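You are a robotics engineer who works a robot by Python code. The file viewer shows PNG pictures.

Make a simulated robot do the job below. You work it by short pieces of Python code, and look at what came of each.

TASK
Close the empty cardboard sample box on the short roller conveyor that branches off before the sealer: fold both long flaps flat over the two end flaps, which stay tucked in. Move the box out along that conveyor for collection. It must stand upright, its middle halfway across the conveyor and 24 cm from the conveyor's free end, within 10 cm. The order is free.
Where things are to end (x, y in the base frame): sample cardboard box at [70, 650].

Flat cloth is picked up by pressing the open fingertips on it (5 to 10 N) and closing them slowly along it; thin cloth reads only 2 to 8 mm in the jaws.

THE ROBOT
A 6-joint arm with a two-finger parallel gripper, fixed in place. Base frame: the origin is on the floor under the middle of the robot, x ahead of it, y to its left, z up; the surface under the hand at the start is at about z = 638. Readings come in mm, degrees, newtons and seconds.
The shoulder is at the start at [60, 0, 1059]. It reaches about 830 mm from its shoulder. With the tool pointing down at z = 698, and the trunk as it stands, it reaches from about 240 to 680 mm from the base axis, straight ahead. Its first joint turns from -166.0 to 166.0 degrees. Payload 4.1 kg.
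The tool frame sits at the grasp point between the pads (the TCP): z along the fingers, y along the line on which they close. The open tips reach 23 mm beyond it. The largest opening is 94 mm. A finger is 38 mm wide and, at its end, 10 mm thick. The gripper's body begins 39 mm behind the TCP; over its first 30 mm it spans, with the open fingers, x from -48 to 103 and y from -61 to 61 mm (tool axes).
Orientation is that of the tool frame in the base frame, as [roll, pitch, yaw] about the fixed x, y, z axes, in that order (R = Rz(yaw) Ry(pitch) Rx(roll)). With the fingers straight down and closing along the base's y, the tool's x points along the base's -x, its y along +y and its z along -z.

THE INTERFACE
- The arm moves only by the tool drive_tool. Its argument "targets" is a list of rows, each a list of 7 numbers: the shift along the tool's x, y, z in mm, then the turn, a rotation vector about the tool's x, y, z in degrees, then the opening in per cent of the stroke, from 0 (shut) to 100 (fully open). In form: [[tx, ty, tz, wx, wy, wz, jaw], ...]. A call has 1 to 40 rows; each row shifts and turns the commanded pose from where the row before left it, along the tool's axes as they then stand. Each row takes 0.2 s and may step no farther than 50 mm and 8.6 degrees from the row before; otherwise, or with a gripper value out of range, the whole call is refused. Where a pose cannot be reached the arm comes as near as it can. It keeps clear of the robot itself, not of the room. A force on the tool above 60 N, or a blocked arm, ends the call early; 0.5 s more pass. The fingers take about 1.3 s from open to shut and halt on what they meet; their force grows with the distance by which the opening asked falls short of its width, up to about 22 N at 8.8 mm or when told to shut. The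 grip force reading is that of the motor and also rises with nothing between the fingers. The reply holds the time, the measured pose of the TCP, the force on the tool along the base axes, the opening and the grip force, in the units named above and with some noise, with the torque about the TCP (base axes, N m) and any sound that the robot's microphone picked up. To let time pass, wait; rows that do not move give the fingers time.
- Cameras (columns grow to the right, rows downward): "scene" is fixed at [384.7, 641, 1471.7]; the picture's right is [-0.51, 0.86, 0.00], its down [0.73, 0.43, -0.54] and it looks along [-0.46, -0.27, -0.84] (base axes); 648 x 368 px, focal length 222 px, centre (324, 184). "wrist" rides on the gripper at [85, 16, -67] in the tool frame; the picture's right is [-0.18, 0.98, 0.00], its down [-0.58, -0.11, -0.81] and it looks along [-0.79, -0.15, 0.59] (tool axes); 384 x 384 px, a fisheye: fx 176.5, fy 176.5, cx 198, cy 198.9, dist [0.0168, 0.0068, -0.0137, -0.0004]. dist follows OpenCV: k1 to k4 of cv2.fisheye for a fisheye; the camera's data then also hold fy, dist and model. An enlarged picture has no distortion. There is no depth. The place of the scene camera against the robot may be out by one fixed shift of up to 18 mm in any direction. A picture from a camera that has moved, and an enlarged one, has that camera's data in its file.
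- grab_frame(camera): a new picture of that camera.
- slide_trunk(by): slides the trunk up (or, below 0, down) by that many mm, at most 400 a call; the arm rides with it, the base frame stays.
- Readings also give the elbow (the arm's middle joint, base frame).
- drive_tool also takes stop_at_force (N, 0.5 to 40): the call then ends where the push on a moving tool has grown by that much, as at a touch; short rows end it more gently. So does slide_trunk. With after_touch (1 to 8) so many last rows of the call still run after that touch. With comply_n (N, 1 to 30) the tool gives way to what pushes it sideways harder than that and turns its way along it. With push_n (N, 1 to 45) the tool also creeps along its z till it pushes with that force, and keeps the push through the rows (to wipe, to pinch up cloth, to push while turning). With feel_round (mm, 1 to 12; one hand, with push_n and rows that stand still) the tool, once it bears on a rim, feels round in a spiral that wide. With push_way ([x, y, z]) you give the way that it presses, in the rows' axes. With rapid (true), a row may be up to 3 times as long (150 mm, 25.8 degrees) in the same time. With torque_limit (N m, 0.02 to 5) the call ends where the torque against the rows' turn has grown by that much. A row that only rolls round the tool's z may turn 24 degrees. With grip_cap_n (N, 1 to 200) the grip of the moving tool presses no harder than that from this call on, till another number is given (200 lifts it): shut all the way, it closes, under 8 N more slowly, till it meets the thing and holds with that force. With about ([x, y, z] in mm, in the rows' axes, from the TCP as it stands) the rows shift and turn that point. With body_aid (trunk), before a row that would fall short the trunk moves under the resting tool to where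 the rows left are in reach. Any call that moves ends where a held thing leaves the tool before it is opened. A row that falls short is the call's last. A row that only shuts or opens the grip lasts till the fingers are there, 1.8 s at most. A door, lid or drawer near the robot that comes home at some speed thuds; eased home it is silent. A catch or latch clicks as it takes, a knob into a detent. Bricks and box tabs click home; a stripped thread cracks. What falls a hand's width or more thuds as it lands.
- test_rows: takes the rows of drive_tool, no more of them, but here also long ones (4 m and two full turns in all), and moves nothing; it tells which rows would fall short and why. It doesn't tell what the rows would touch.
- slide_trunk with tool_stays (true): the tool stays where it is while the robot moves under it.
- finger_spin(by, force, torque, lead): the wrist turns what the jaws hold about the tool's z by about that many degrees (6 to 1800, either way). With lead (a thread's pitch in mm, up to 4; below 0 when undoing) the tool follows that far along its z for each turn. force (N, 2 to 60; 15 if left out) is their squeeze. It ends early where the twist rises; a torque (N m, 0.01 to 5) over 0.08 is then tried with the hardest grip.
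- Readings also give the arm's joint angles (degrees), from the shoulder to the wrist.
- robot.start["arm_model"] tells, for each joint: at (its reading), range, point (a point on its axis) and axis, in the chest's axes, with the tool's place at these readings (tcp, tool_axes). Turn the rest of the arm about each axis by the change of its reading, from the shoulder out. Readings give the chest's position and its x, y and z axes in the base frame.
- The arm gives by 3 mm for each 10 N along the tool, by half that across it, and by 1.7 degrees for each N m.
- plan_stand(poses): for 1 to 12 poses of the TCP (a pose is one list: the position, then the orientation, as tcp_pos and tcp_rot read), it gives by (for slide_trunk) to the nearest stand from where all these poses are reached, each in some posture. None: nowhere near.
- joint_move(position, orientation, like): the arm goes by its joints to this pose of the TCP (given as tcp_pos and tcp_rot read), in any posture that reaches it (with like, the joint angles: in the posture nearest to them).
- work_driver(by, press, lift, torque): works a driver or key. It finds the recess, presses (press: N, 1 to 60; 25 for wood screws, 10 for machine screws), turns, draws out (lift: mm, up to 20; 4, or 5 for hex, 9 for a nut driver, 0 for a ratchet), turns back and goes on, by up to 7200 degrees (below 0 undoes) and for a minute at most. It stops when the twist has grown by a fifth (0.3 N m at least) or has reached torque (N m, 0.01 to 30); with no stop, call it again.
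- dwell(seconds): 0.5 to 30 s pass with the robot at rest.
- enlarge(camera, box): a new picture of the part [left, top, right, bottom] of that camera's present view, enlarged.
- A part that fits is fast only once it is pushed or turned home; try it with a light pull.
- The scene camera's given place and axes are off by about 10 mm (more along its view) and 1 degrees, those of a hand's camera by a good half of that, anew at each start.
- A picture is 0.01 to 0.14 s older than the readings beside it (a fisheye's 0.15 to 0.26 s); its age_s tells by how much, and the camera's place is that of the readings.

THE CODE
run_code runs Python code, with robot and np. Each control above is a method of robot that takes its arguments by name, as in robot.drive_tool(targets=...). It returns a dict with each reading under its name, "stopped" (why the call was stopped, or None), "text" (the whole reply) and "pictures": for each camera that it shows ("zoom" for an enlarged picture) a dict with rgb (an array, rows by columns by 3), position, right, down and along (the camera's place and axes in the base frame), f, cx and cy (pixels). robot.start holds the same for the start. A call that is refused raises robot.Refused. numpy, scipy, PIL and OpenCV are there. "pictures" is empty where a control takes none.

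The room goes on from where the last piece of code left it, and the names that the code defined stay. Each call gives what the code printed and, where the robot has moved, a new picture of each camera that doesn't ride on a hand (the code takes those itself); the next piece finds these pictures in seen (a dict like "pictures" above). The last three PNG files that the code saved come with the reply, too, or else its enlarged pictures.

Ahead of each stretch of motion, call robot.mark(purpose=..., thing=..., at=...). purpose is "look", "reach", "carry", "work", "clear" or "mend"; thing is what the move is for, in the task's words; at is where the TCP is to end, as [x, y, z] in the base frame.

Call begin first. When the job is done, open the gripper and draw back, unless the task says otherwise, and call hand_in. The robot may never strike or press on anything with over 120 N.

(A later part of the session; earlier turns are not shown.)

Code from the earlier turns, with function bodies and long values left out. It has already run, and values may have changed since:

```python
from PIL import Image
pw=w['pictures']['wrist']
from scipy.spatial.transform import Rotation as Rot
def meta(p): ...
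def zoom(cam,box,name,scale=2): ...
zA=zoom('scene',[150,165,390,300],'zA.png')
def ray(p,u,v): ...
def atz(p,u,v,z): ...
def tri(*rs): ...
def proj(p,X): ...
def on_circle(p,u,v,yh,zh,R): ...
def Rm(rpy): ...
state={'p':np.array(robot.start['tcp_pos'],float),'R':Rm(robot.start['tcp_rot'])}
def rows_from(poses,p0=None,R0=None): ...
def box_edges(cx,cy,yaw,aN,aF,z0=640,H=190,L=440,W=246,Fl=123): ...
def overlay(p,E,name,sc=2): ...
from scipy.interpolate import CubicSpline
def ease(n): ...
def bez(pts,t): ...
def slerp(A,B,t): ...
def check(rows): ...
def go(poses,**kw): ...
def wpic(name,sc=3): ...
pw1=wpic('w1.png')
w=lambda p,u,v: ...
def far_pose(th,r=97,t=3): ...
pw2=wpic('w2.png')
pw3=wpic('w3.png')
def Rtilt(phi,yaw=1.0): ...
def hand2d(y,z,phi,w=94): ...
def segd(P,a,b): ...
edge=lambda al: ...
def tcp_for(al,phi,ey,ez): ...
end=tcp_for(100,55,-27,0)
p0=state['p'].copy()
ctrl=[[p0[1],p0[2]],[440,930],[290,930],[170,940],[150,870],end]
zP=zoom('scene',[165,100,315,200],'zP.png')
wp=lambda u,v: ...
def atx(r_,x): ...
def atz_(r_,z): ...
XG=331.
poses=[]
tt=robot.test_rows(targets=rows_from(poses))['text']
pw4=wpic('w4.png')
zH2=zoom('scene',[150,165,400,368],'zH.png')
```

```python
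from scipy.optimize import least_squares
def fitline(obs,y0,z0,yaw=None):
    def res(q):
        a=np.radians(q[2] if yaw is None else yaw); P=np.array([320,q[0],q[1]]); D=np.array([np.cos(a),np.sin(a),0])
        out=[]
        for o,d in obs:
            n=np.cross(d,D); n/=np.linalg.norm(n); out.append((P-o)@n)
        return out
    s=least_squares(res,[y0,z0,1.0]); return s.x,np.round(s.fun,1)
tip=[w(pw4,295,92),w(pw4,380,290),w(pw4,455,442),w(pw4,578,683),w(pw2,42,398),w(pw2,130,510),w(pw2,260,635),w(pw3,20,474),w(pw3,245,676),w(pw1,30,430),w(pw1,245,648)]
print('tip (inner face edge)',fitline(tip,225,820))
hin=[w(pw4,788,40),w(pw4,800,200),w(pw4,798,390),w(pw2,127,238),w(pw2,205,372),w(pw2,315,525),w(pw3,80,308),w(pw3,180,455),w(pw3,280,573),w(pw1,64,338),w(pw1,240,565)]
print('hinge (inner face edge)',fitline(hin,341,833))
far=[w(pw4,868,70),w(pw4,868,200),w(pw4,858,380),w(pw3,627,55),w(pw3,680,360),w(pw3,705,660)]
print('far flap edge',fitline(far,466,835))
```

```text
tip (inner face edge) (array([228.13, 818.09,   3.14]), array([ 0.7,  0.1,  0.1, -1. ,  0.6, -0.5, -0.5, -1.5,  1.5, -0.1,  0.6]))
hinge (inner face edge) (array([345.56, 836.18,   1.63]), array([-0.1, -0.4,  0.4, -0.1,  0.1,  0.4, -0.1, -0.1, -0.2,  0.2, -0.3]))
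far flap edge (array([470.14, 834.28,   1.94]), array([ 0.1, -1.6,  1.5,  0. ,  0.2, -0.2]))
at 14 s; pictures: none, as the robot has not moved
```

```python
yN,zN,Fl=345.8,833.,121.
YAW=1.7; AG=20.
def ss(x): x=np.clip(x,0,1); return x*x*(3-2*x)
cur=state['p'].copy()
gp=np.array([yN-106*np.sin(np.radians(AG)),zN+106*np.cos(np.radians(AG))])
# key poses: (y,z,phi)
keys=[(cur[1],cur[2],55.)]
for al,phi,ey,ez in [(96,54,-45,-8),(80,46,-45,-10),(62,34,-45,-10)]:
    keys.append((*tcp_for(al,phi,ey,ez),phi))
keys.append((*gp,AG))
keys=np.array(keys); print(keys)
d=np.r_[0,np.cumsum(np.linalg.norm(np.diff(keys[:,:2],axis=0),axis=1))]; sp=CubicSpline(d/d[-1],keys,bc_type='natural')
n=14
jaws=[100]*8+[85,70,55,40,25,10]
poses=[]; al=98.5
for t,j in zip(ease(n),jaws):
    y,z,phi=sp(t); phi=min(phi,55)
    a=np.radians(phi); ty=np.array([np.cos(a),np.sin(a)]); tz=np.array([np.sin(a),-np.cos(a)])
    while (edge(al)-[y,z])@ty< -(0.47*j)+2: al-=0.2
    e=edge(al)-[y,z]
    print(np.array([y,z,phi]),j,'flap',round(al,1),'edge in tool',round(e@ty,1),round(e@tz,1))
    poses.append((np.array([XG,y,z]),Rtilt(phi,1+(YAW-1)*t),j))
poses+= [(poses[-1][0],poses[-1][1],0)]
tt=robot.test_rows(targets=rows_from(poses))['text']; print(check(rows_from(poses)),tt)
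gR=Rtilt(AG,YAW); gP=poses[-1][0]
print(robot.test_rows(targets=rows_from(poses+[(gP+[-250,181,0],Rtilt(AG,0),0),(np.array([81,660,858]),Rtilt(0,0),100)]))['text'])
```

```text
[[234.37 831.58  55.  ]
 [258.39 852.06  54.  ]
 [265.09 879.44  46.  ]
 [281.86 906.68  34.  ]
 [309.55 932.61  20.  ]]
[235.87 832.48  55.  ] 100 flap 98.5 edge in tool -19.8 2.0
[240.26 835.16  55.  ] 100 flap 98.5 edge in tool -24.5 -0.1
[246.98 839.67  55.  ] 100 flap 98.5 edge in tool -32.1 -3.0
[254.55 846.48  54.86] 100 flap 98.5 edge in tool -42.0 -5.2
[260.25 856.61  53.02] 100 flap 92.9 edge in tool -45.0 -10.3
[263.08 870.09  49.22] 100 flap 85.1 edge in tool -45.0 -11.2
[266.79 884.28  44.15] 100 flap 77.1 edge in tool -44.8 -9.7
[273.9  896.89  38.74] 100 flap 68.9 edge in tool -44.7 -9.8
[282.7  907.59  33.54] 85 flap 57.5 edge in tool -37.8 -13.5
[291.35 916.39  28.95] 70 flap 47.3 edge in tool -30.8 -15.5
[298.9  923.34  25.17] 55 flap 38.3 edge in tool -23.5 -16.1
[304.7  928.42  22.34] 40 flap 31.1 edge in tool -16.7 -15.7
[308.32 931.55  20.59] 25 flap 25.3 edge in tool -9.5 -15.2
[309.55 932.61  20.  ] 10 flap 21.1 edge in tool -2.3 -15.0
(15, np.float64(14.7), np.float64(5.4)) every row is in reach
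would fall short: row 17 (row 17: the arm is stretched; short by 7.0 mm and 1.0 degrees; no clear posture reaches the last pose from here; it does with the tool turned by [21.0, 21.0, 0.0] degrees about the base axes; with body_aid the robot looks for a place from which the rows are in reach)
at 14 s; pictures: scene
```

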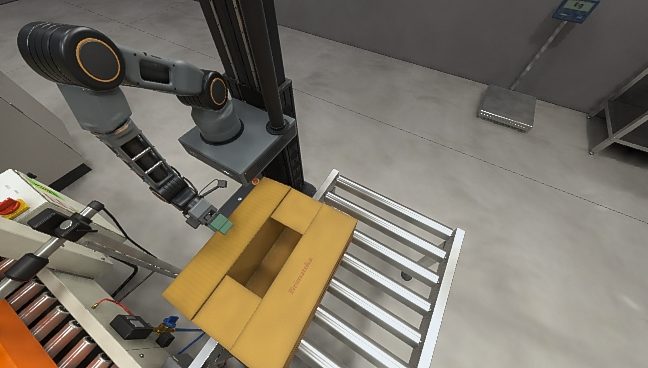

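```python
robot.mark(purpose='work',thing='near long flap of the sample box',at=[float(x) for x in gP])
r=go(poses)
pw5=wpic('w5.png')
zH3=zoom('scene',[150,165,400,368],'zH.png')
```

```text
rows (15, np.float64(14.7), np.float64(5.4))
t: 17.7
tcp_pos: [331.6, 309.8, 932.2]
tcp_rot: [159.8, 0.4, -178.1]
ft_force: [0.0, 1.1, -0.2]
wrist_torque: [0.13, 0.03, 0.06]
grip_width: 2.6
grasp_force: 22.2
joint angles: [-42.4, 18.6, 0.0, 123.7, 33.3, 28.0, 12.2]
elbow: [161.1, 88.8, 1344.5]
joints allow a turn about the tool's z of: [160.0, -180.0]
trunk travel left (down, up): [-489.0, 101.0]
chest position: [-0.1, 0.7, 1059.5]
chest axes: [[1.0, 0.0001, 0.0], [-0.0001, 1.0, -0.0002], [0.0, 0.0002, 1.0]]
cmd [331.   309.55 932.61] err [ 0.6   0.25 -0.41]
zH.png {'position': array([ 384.7,  641. , 1471.7]), 'right': array([-0.51,  0.86,  0.  ]), 'down': array([ 0.73,  0.43, -0.54]), 'along': array([-0.46, -0.27, -0.84]), 'f': 806.0, 'cx': 826.1, 'cy': 69.3, 'age_s': 0.069} (736, 1296, 3)
at 18 s; pictures: scene, w5.png, zH.png
```

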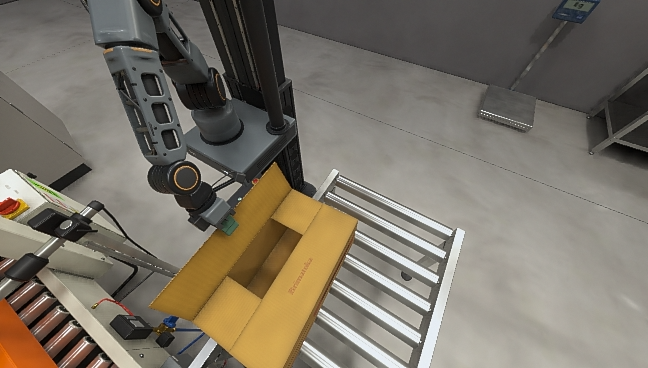

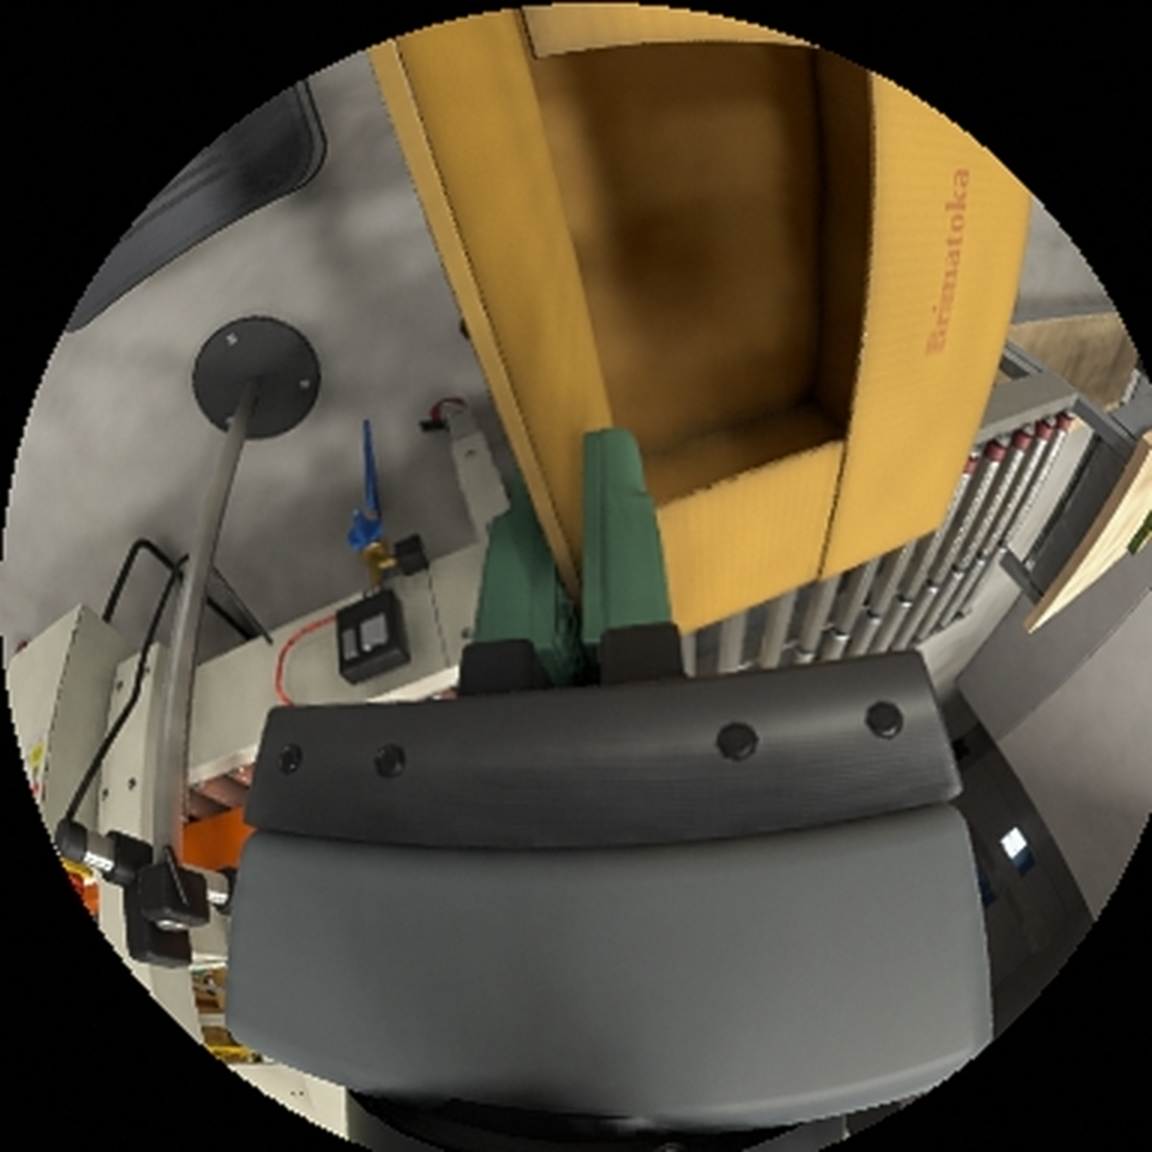

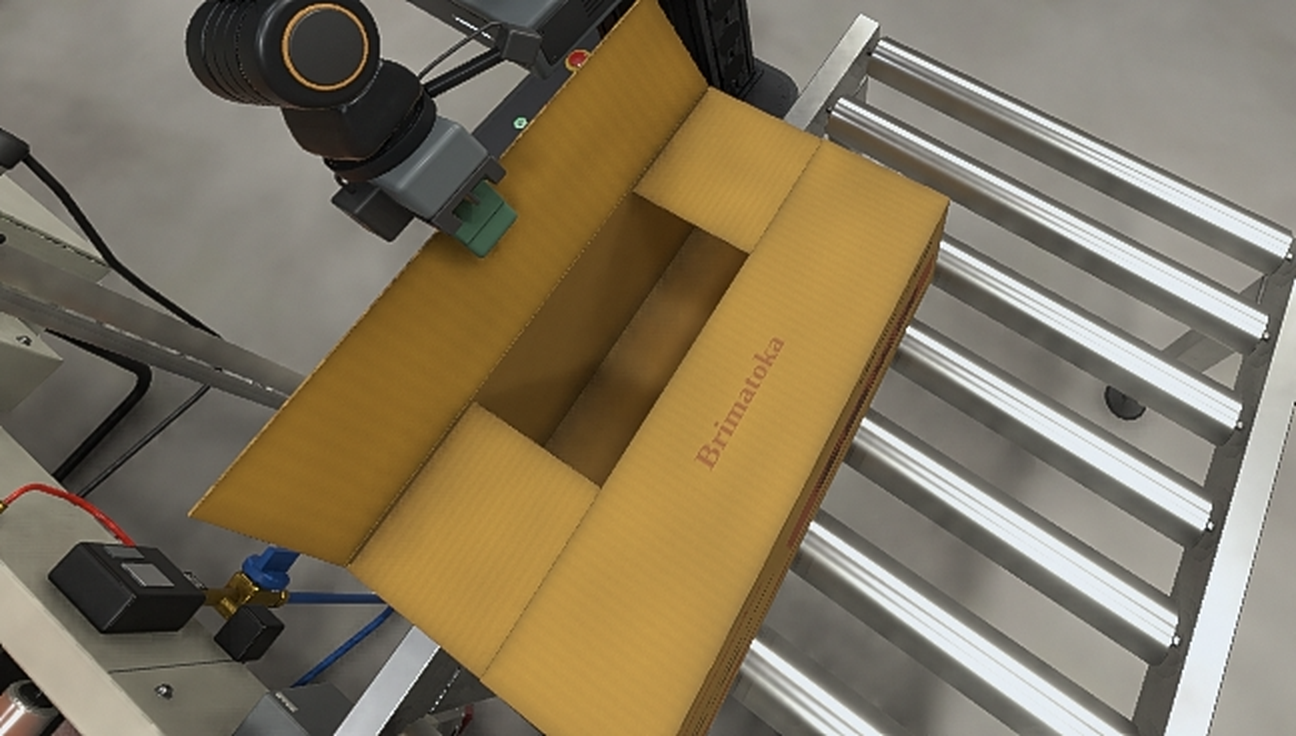

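```python
a=zH2['rgb'].astype(float); b=zH3['rgb'].astype(float)
crop=lambda x:x[60:736,300:1000]
mix=np.stack([crop(a).mean(2),crop(b).mean(2),crop(b).mean(2)],2).clip(0,255).astype(np.uint8)
Image.fromarray(mix).resize((1400,1352),Image.LANCZOS).save('mix.png')
overlay(pw5,box_edges(320,469,1.7,20,-90,z0=640,H=194,W=248,Fl=121),'o1.png',3)
```

```text
at 18 s; pictures: mix.png, o1.png
```

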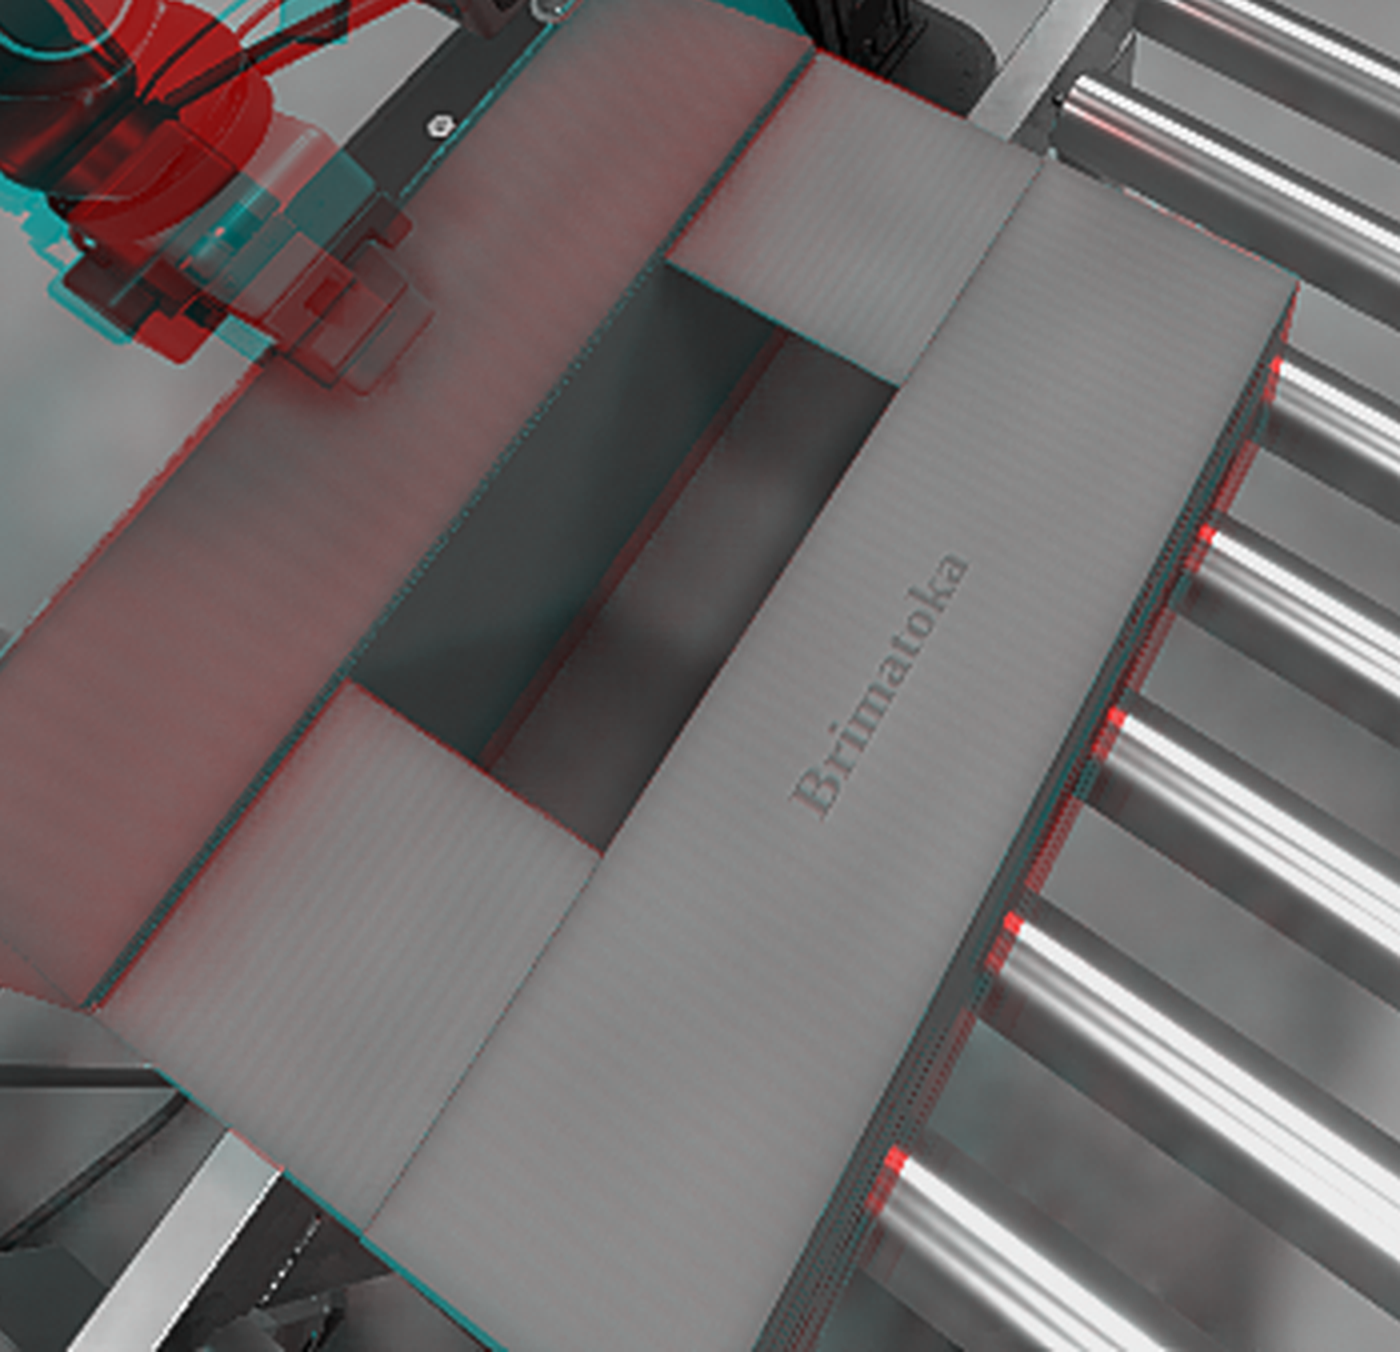

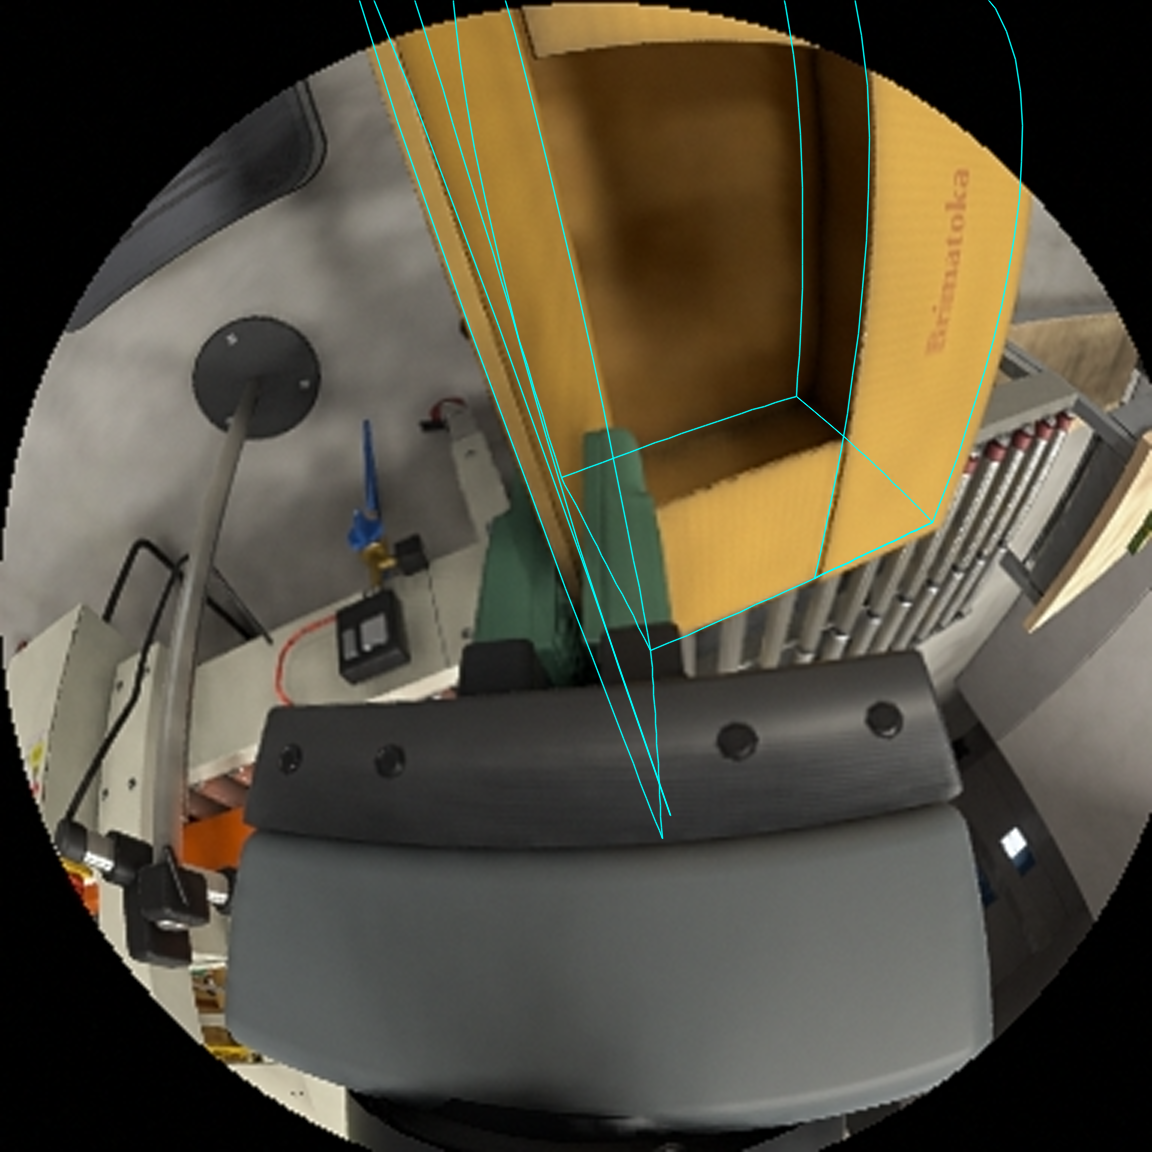

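```python
p0=state['p'].copy()
# hinge-side offset of the box centre from the TCP, turned back by the 1.7 deg of yaw
c0=np.array([321.,470.]); off=Rot.from_euler('z',-YAW,degrees=True).apply([*(c0-p0[:2]),0])[:2]
goal=np.array([70-off[0],649-off[1],p0[2]+1.5]); print(goal)
poses=[]
for t in ease(22):
    q=bez([p0,p0+[-30,70,2],goal+[70,-25,0],goal],t)
    poses.append((q,Rtilt(AG,YAW*(1-t)),0))
tt=robot.test_rows(targets=rows_from(poses))['text']; print(check(rows_from(poses)),tt)
assert tt.startswith('every')
robot.mark(purpose='carry',thing='sample cardboard box',at=[float(x) for x in goal])
r=go(poses)
pw6=wpic('w6.png')
overlay(pw6,box_edges(70,649,0,20,-90,z0=640,H=194,W=248,Fl=121),'o1.png',3)
zH4=zoom('scene',[270,130,500,330],'zH.png')
```

```text
[ 75.24 488.32 934.11]
(22, np.float64(26.0), np.float64(0.1)) every row is in reach
rows (22, np.float64(26.0), np.float64(0.1))
t: 22.5
tcp_pos: [75.3, 487.4, 935.8]
tcp_rot: [160.3, 0.4, -179.8]
ft_force: [-0.1, -3.6, 5.9]
wrist_torque: [-0.17, -0.22, -0.16]
grip_width: 2.6
grasp_force: 22.4
joint angles: [-88.1, 26.4, 0.0, 110.3, 0.8, 23.6, 87.2]
elbow: [67.1, 172.5, 1325.1]
joints allow a turn about the tool's z of: [80.0, -260.0]
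trunk travel left (down, up): [-489.0, 101.0]
chest position: [0.1, -0.7, 1059.7]
chest axes: [[1.0, 0.0, 0.0002], [0.0, 1.0, 0.0004], [-0.0002, -0.0004, 1.0]]
cmd [ 75.24 488.32 934.11] err [ 0.06 -0.92  1.69]
zH.png {'position': array([ 384.7,  641. , 1471.7]), 'right': array([-0.51,  0.86,  0.  ]), 'down': array([ 0.73,  0.43, -0.54]), 'along': array([-0.46, -0.27, -0.84]), 'f': 818.2, 'cx': 424.1, 'cy': 199.3, 'age_s': 0.07} (736, 1296, 3)
at 22 s; pictures: scene, w6.png, o1.png, zH.png
```

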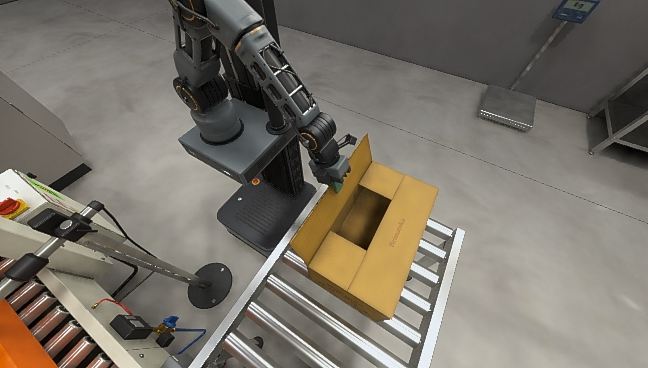

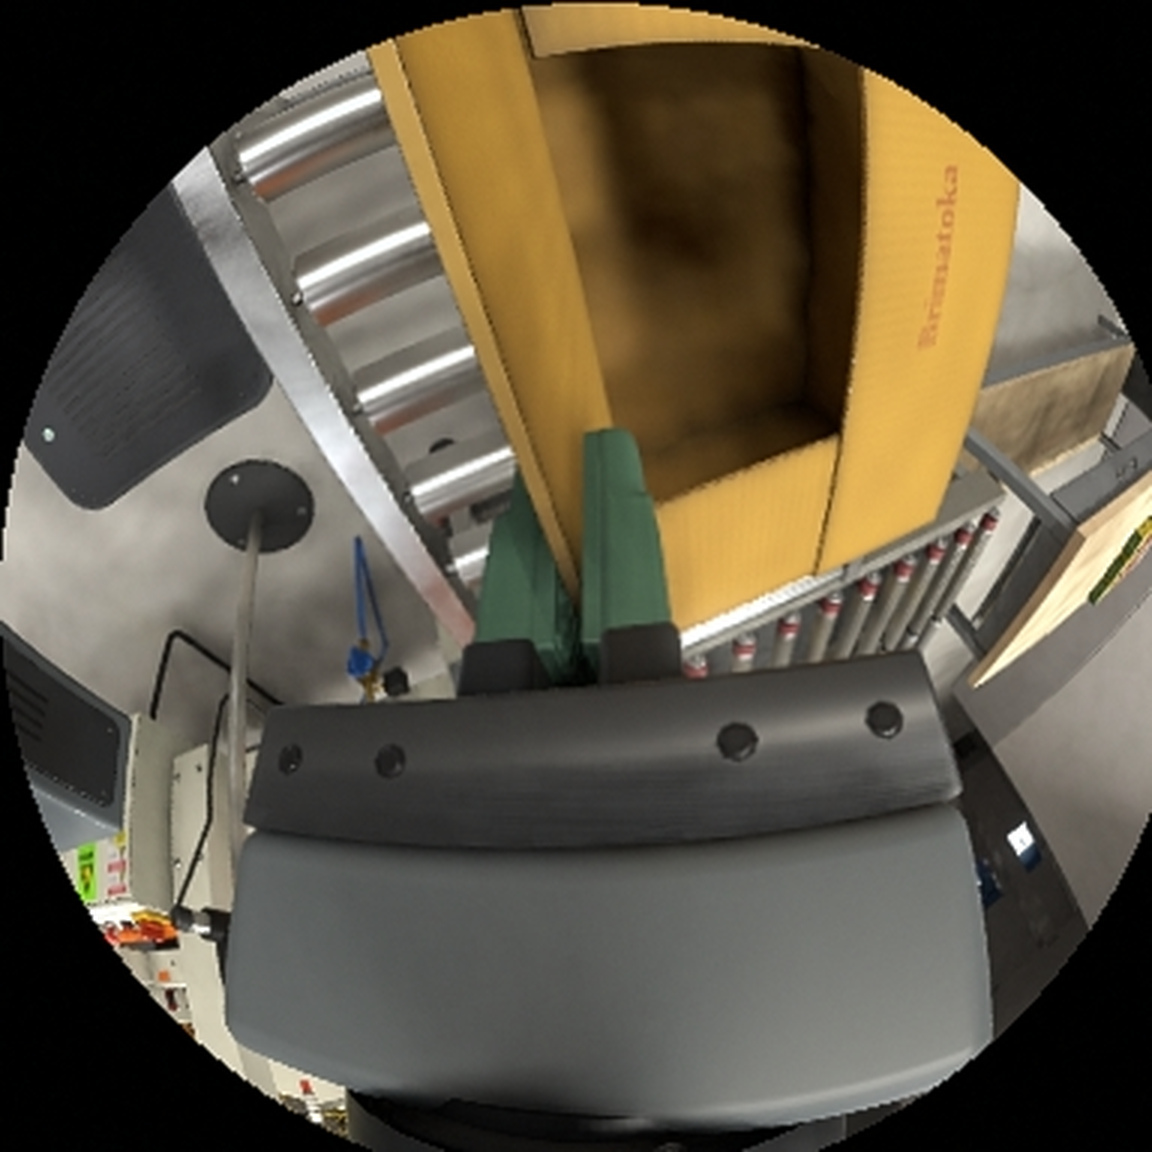

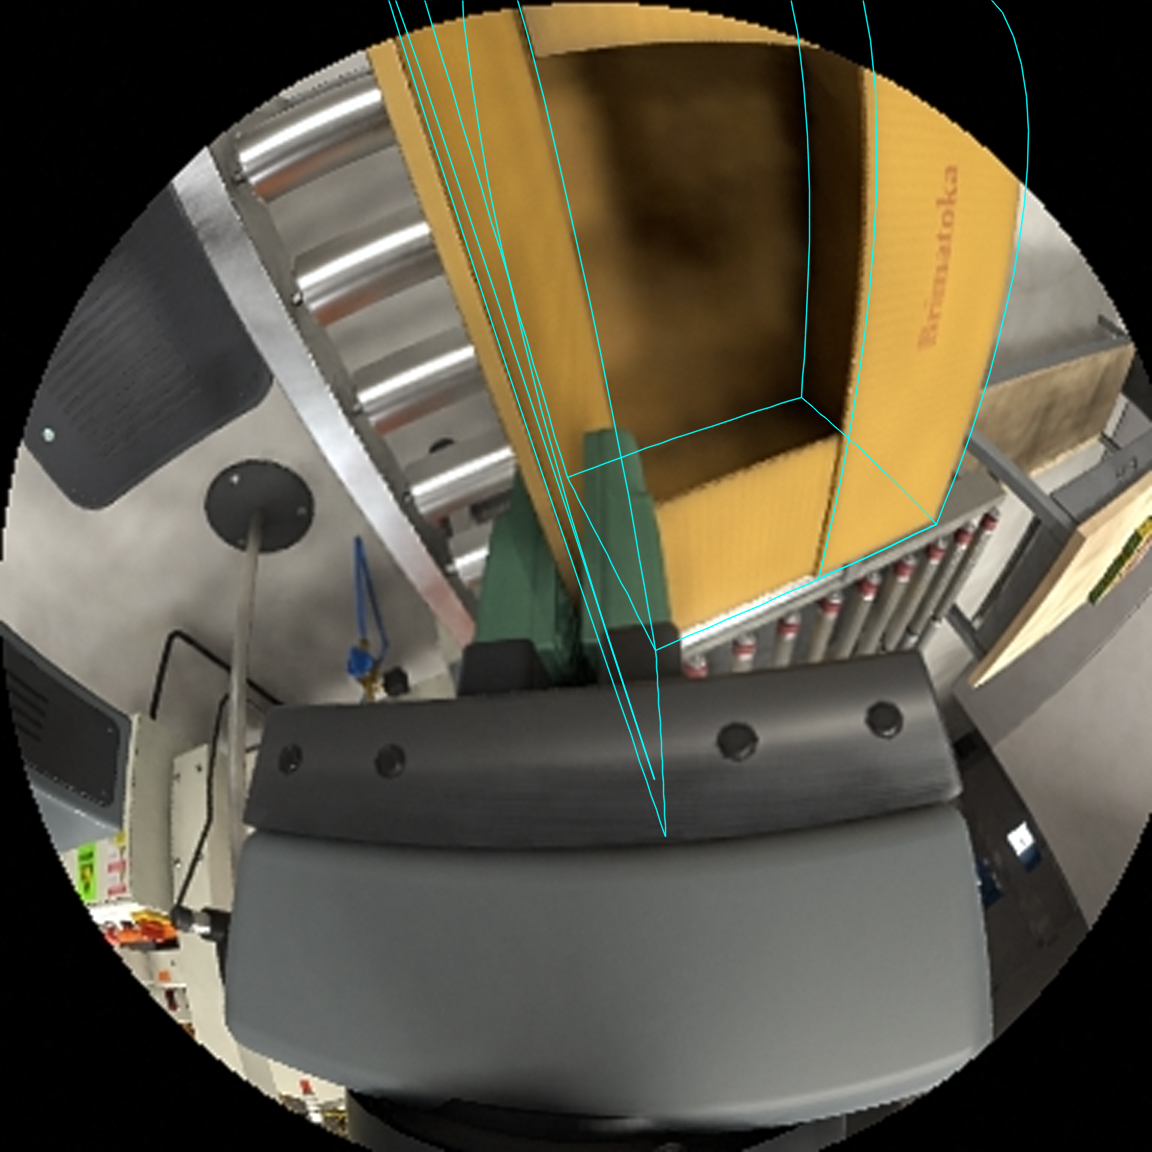

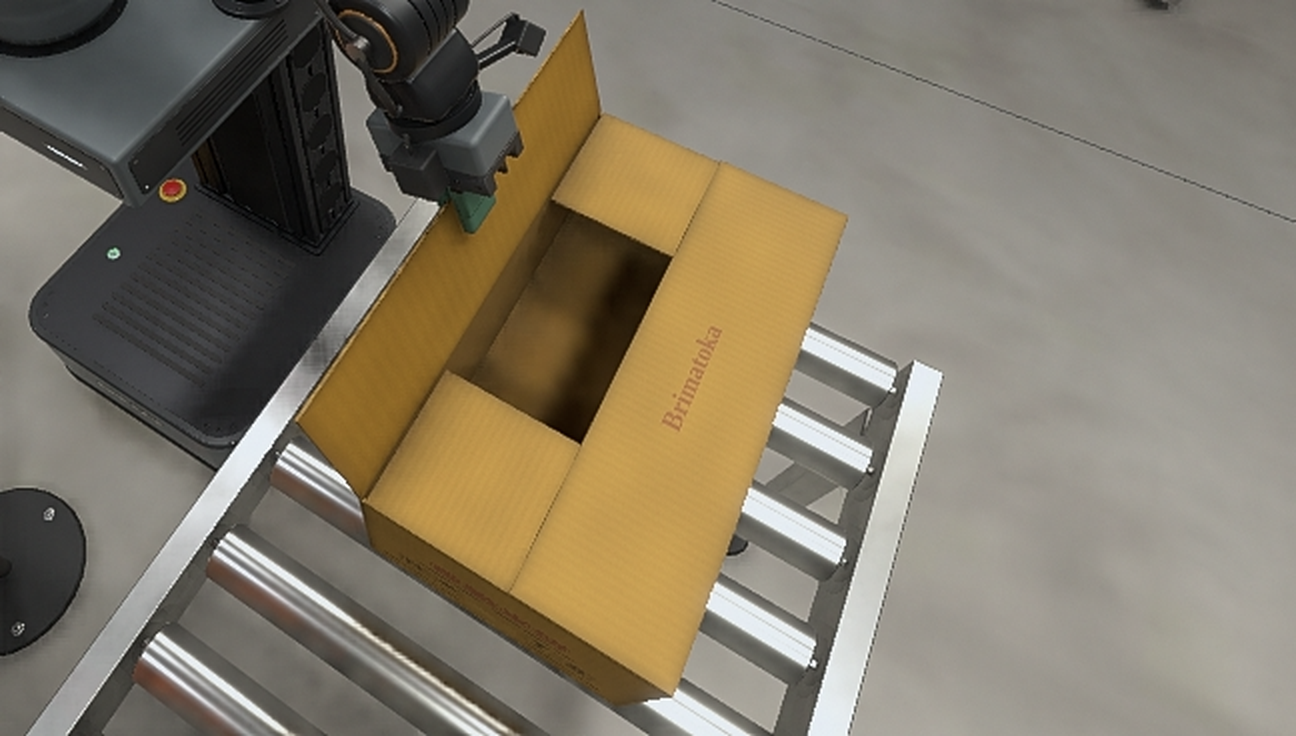

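```python
yh,zh=523.8,833.5; X=73.; Wd=60.
def near_pose(th,r,t=3):
    a=np.radians(th); return [yh+r*np.sin(a)-t*np.cos(a)+Wd/2, zh+r*np.cos(a)+t*np.sin(a)+23]
p0=state['p'].copy()
keys=np.array([[p0[1],p0[2],20],[505,941,11],[524,946,3],[*near_pose(0,95),0],[*near_pose(25,96),0],[*near_pose(50,93),0],[*near_pose(72,88),0]])
d=np.r_[0,np.cumsum(np.linalg.norm(np.diff(keys[:,:2],axis=0),axis=1))]; sp=CubicSpline(d/d[-1],keys,bc_type='natural')
poses=[]
for t in ease(18):
    y,z,phi=sp(t); phi=max(phi,0) if y<550 else 0
    poses.append((np.array([p0[0]+(X-p0[0])*t,y,z]),Rtilt(phi,0),64)); print(np.array([y,z,phi]))
fin=[(np.array([X,*near_pose(th,87)]),Rtilt(0,0),64) for th in (75,78,81,83,85,86.5,87.5,88.5,89.5,90.5,91.5,92.5)]
tt=robot.test_rows(targets=rows_from(poses+fin))['text']; print(check(rows_from(poses)),tt,fin[-1][0])
assert tt.startswith('every')
robot.mark(purpose='work',thing='near long flap of the sample box',at=[X,*[float(v) for v in near_pose(89,87)]])
r=go(poses)
pw7=wpic('w7.png')
overlay(pw7,box_edges(68,648,0,-72,-90,z0=640,H=194,W=248,Fl=121),'o1.png',3)
zH5=zoom('scene',[270,130,500,330],'zH.png')
```

```text
[489.58 934.68  19.3 ]
[493.34 936.37  17.22]
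[499.53 938.98  13.86]
[508.1  941.98   9.44]
[518.96 944.8    4.67]
[531.64 947.88   1.31]
[545.72 950.85   0.11]
[561.02 951.83   0.  ]
[576.84 949.76   0.  ]
[592.05 944.59   0.  ]
[605.56 936.72   0.  ]
[616.46 927.06   0.  ]
[624.29 916.72   0.  ]
[629.37 906.8    0.  ]
[632.69 898.28   0.  ]
[634.87 891.85   0.  ]
[636.14 887.89   0.  ]
[636.57 886.55   0.  ]
(18, np.float64(16.1), np.float64(4.8)) every row is in reach [ 73.   640.85 855.7 ]
rows (18, np.float64(16.1), np.float64(4.8))
t: 26.3
tcp_pos: [73.5, 637.5, 885.2]
tcp_rot: [180.0, 0.3, 180.0]
ft_force: [0.6, 0.0, 0.0]
wrist_torque: [-0.04, 0.0, -0.01]
grip_width: 59.9
grasp_force: 0.1
joint angles: [-88.9, 70.1, 0.0, 37.8, -0.3, 72.1, 88.9]
elbow: [67.4, 306.4, 1128.9]
joints allow a turn about the tool's z of: [80.0, -260.0]
trunk travel left (down, up): [-489.0, 101.0]
chest position: [-0.0, -0.3, 1060.0]
chest axes: [[1.0, 0.0, 0.0001], [0.0, 1.0, -0.0003], [-0.0001, 0.0003, 1.0]]
cmd [ 73.   636.57 886.55] err [ 0.5   0.93 -1.35]
zH.png {'position': array([ 384.7,  641. , 1471.7]), 'right': array([-0.51,  0.86,  0.  ]), 'down': array([ 0.73,  0.43, -0.54]), 'along': array([-0.46, -0.27, -0.84]), 'f': 818.2, 'cx': 424.1, 'cy': 199.3, 'age_s': 0.068} (736, 1296, 3)
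at 26 s; pictures: scene, w7.png, o1.png, zH.png
```

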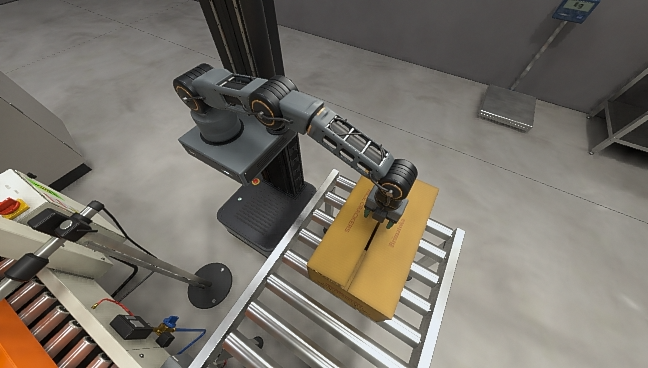

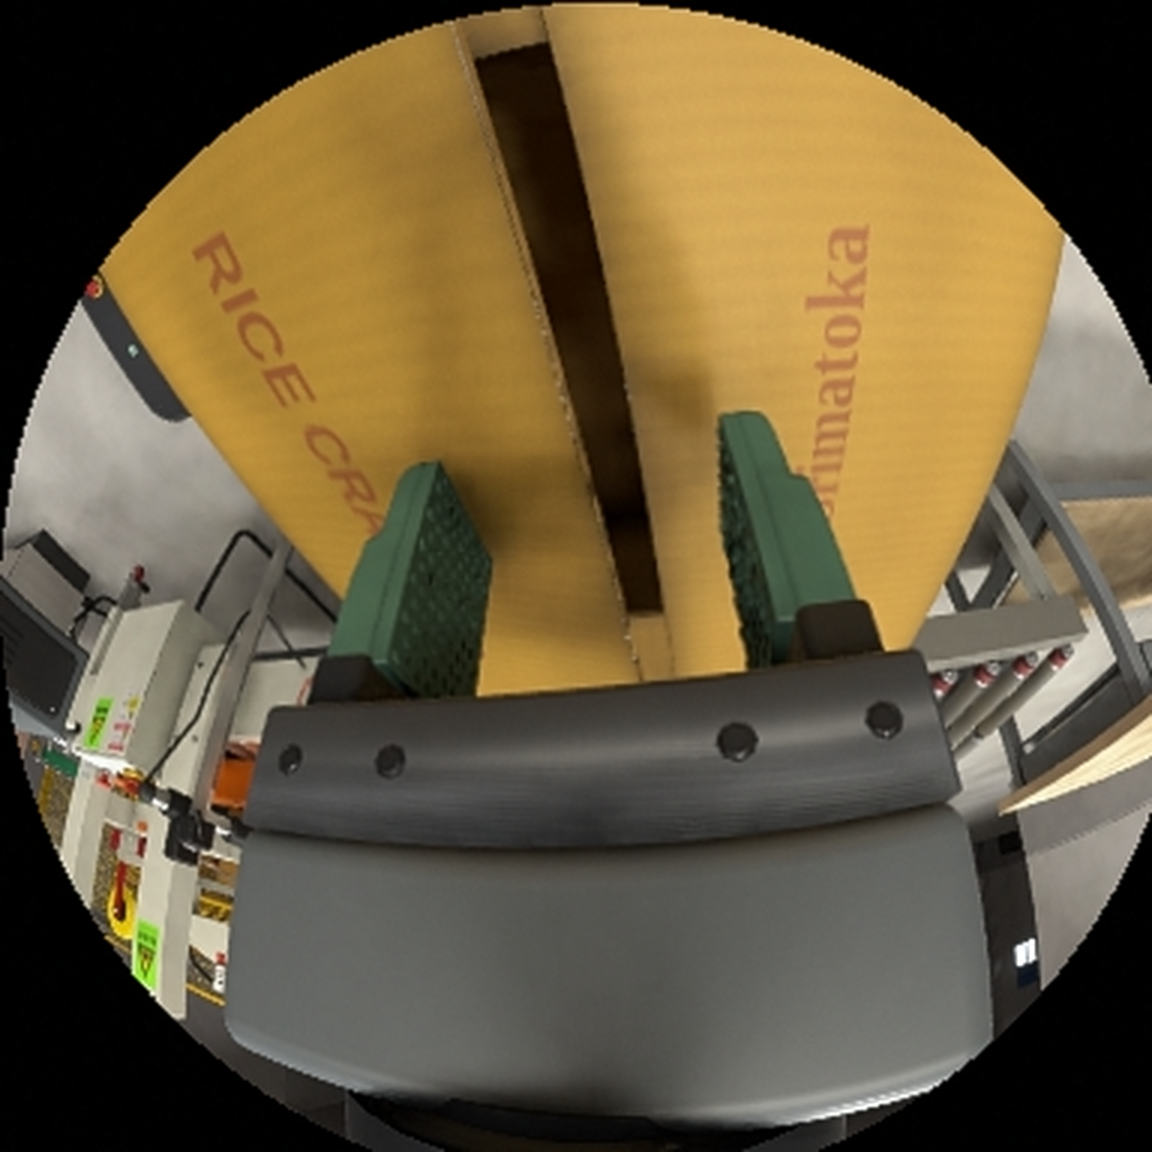

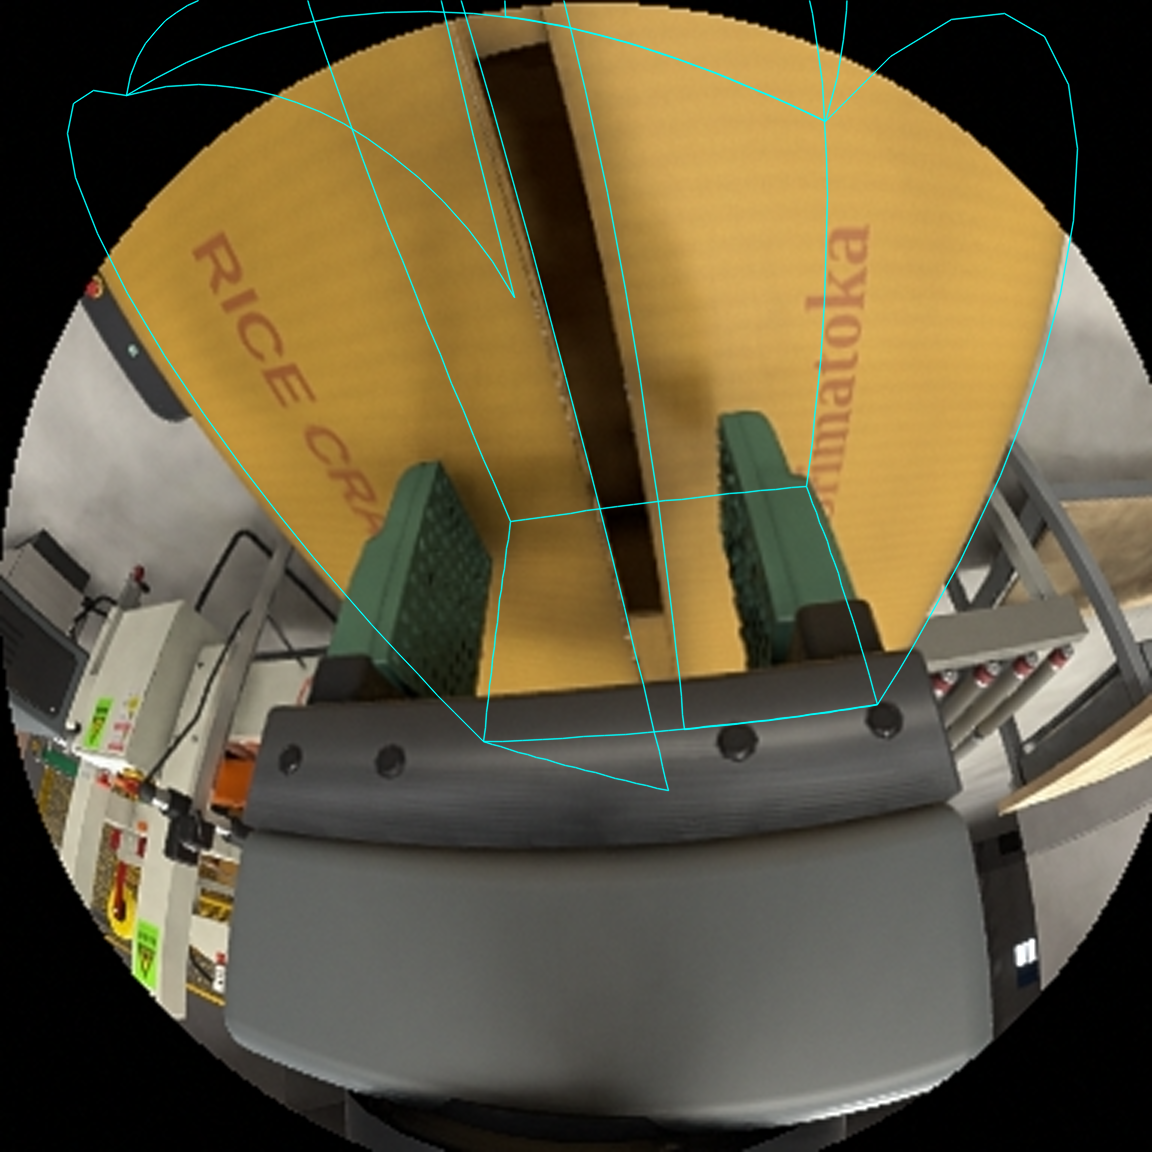

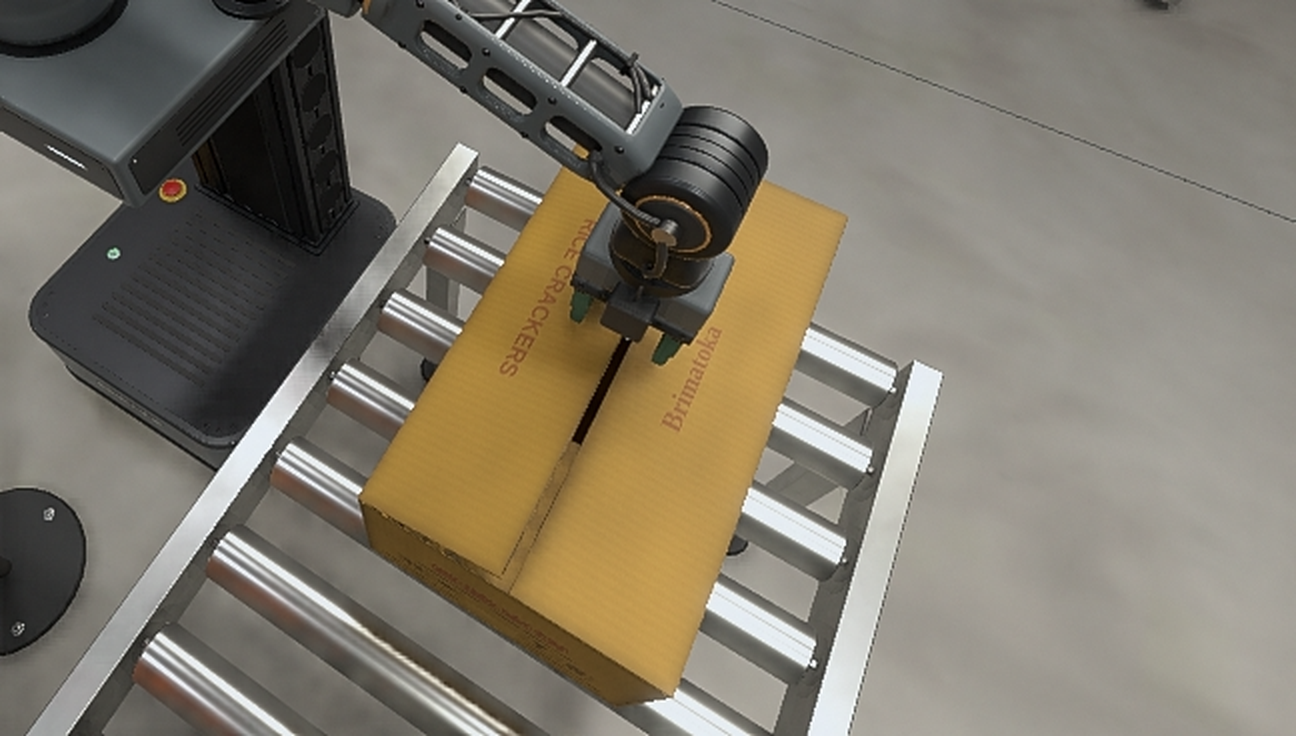

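```python
fin2=fin+[(fin[-1][0]+[0,0,-1.5],fin[-1][1],64)]
r=go(fin2,stop_at_force=3)
pw8=wpic('w8.png')
zH6=zoom('scene',[270,130,500,330],'zH.png')
```

```text
rows (13, np.float64(4.7), np.float64(0.0))
t: 28.9
tcp_pos: [72.7, 639.8, 861.1]
tcp_rot: [180.0, 0.2, 180.0]
ft_force: [0.7, 0.0, 1.1]
wrist_torque: [0.03, 0.0, -0.01]
grip_width: 59.9
grasp_force: 0.0
joint angles: [-88.9, 74.0, 0.0, 34.4, -0.2, 71.6, 88.9]
elbow: [66.6, 309.8, 1109.9]
joints allow a turn about the tool's z of: [80.0, -260.0]
trunk travel left (down, up): [-489.0, 101.0]
chest position: [0.1, -0.4, 1060.0]
chest axes: [[1.0, 0.0, 0.0], [0.0, 1.0, -0.0001], [0.0, 0.0001, 1.0]]
heard: thud
stopped in row 11: the force on the tool changed by as much as was asked; the commanded pose now lies on the row's line, as far along as the tool got
cmd [ 72.7 639.8 861.1] err [0. 0. 0.]
zH.png {'position': array([ 384.7,  641. , 1471.7]), 'right': array([-0.51,  0.86,  0.  ]), 'down': array([ 0.73,  0.43, -0.54]), 'along': array([-0.46, -0.27, -0.84]), 'f': 818.2, 'cx': 424.1, 'cy': 199.3, 'age_s': 0.075} (736, 1296, 3)
at 29 s; pictures: scene, w8.png, zH.png
```

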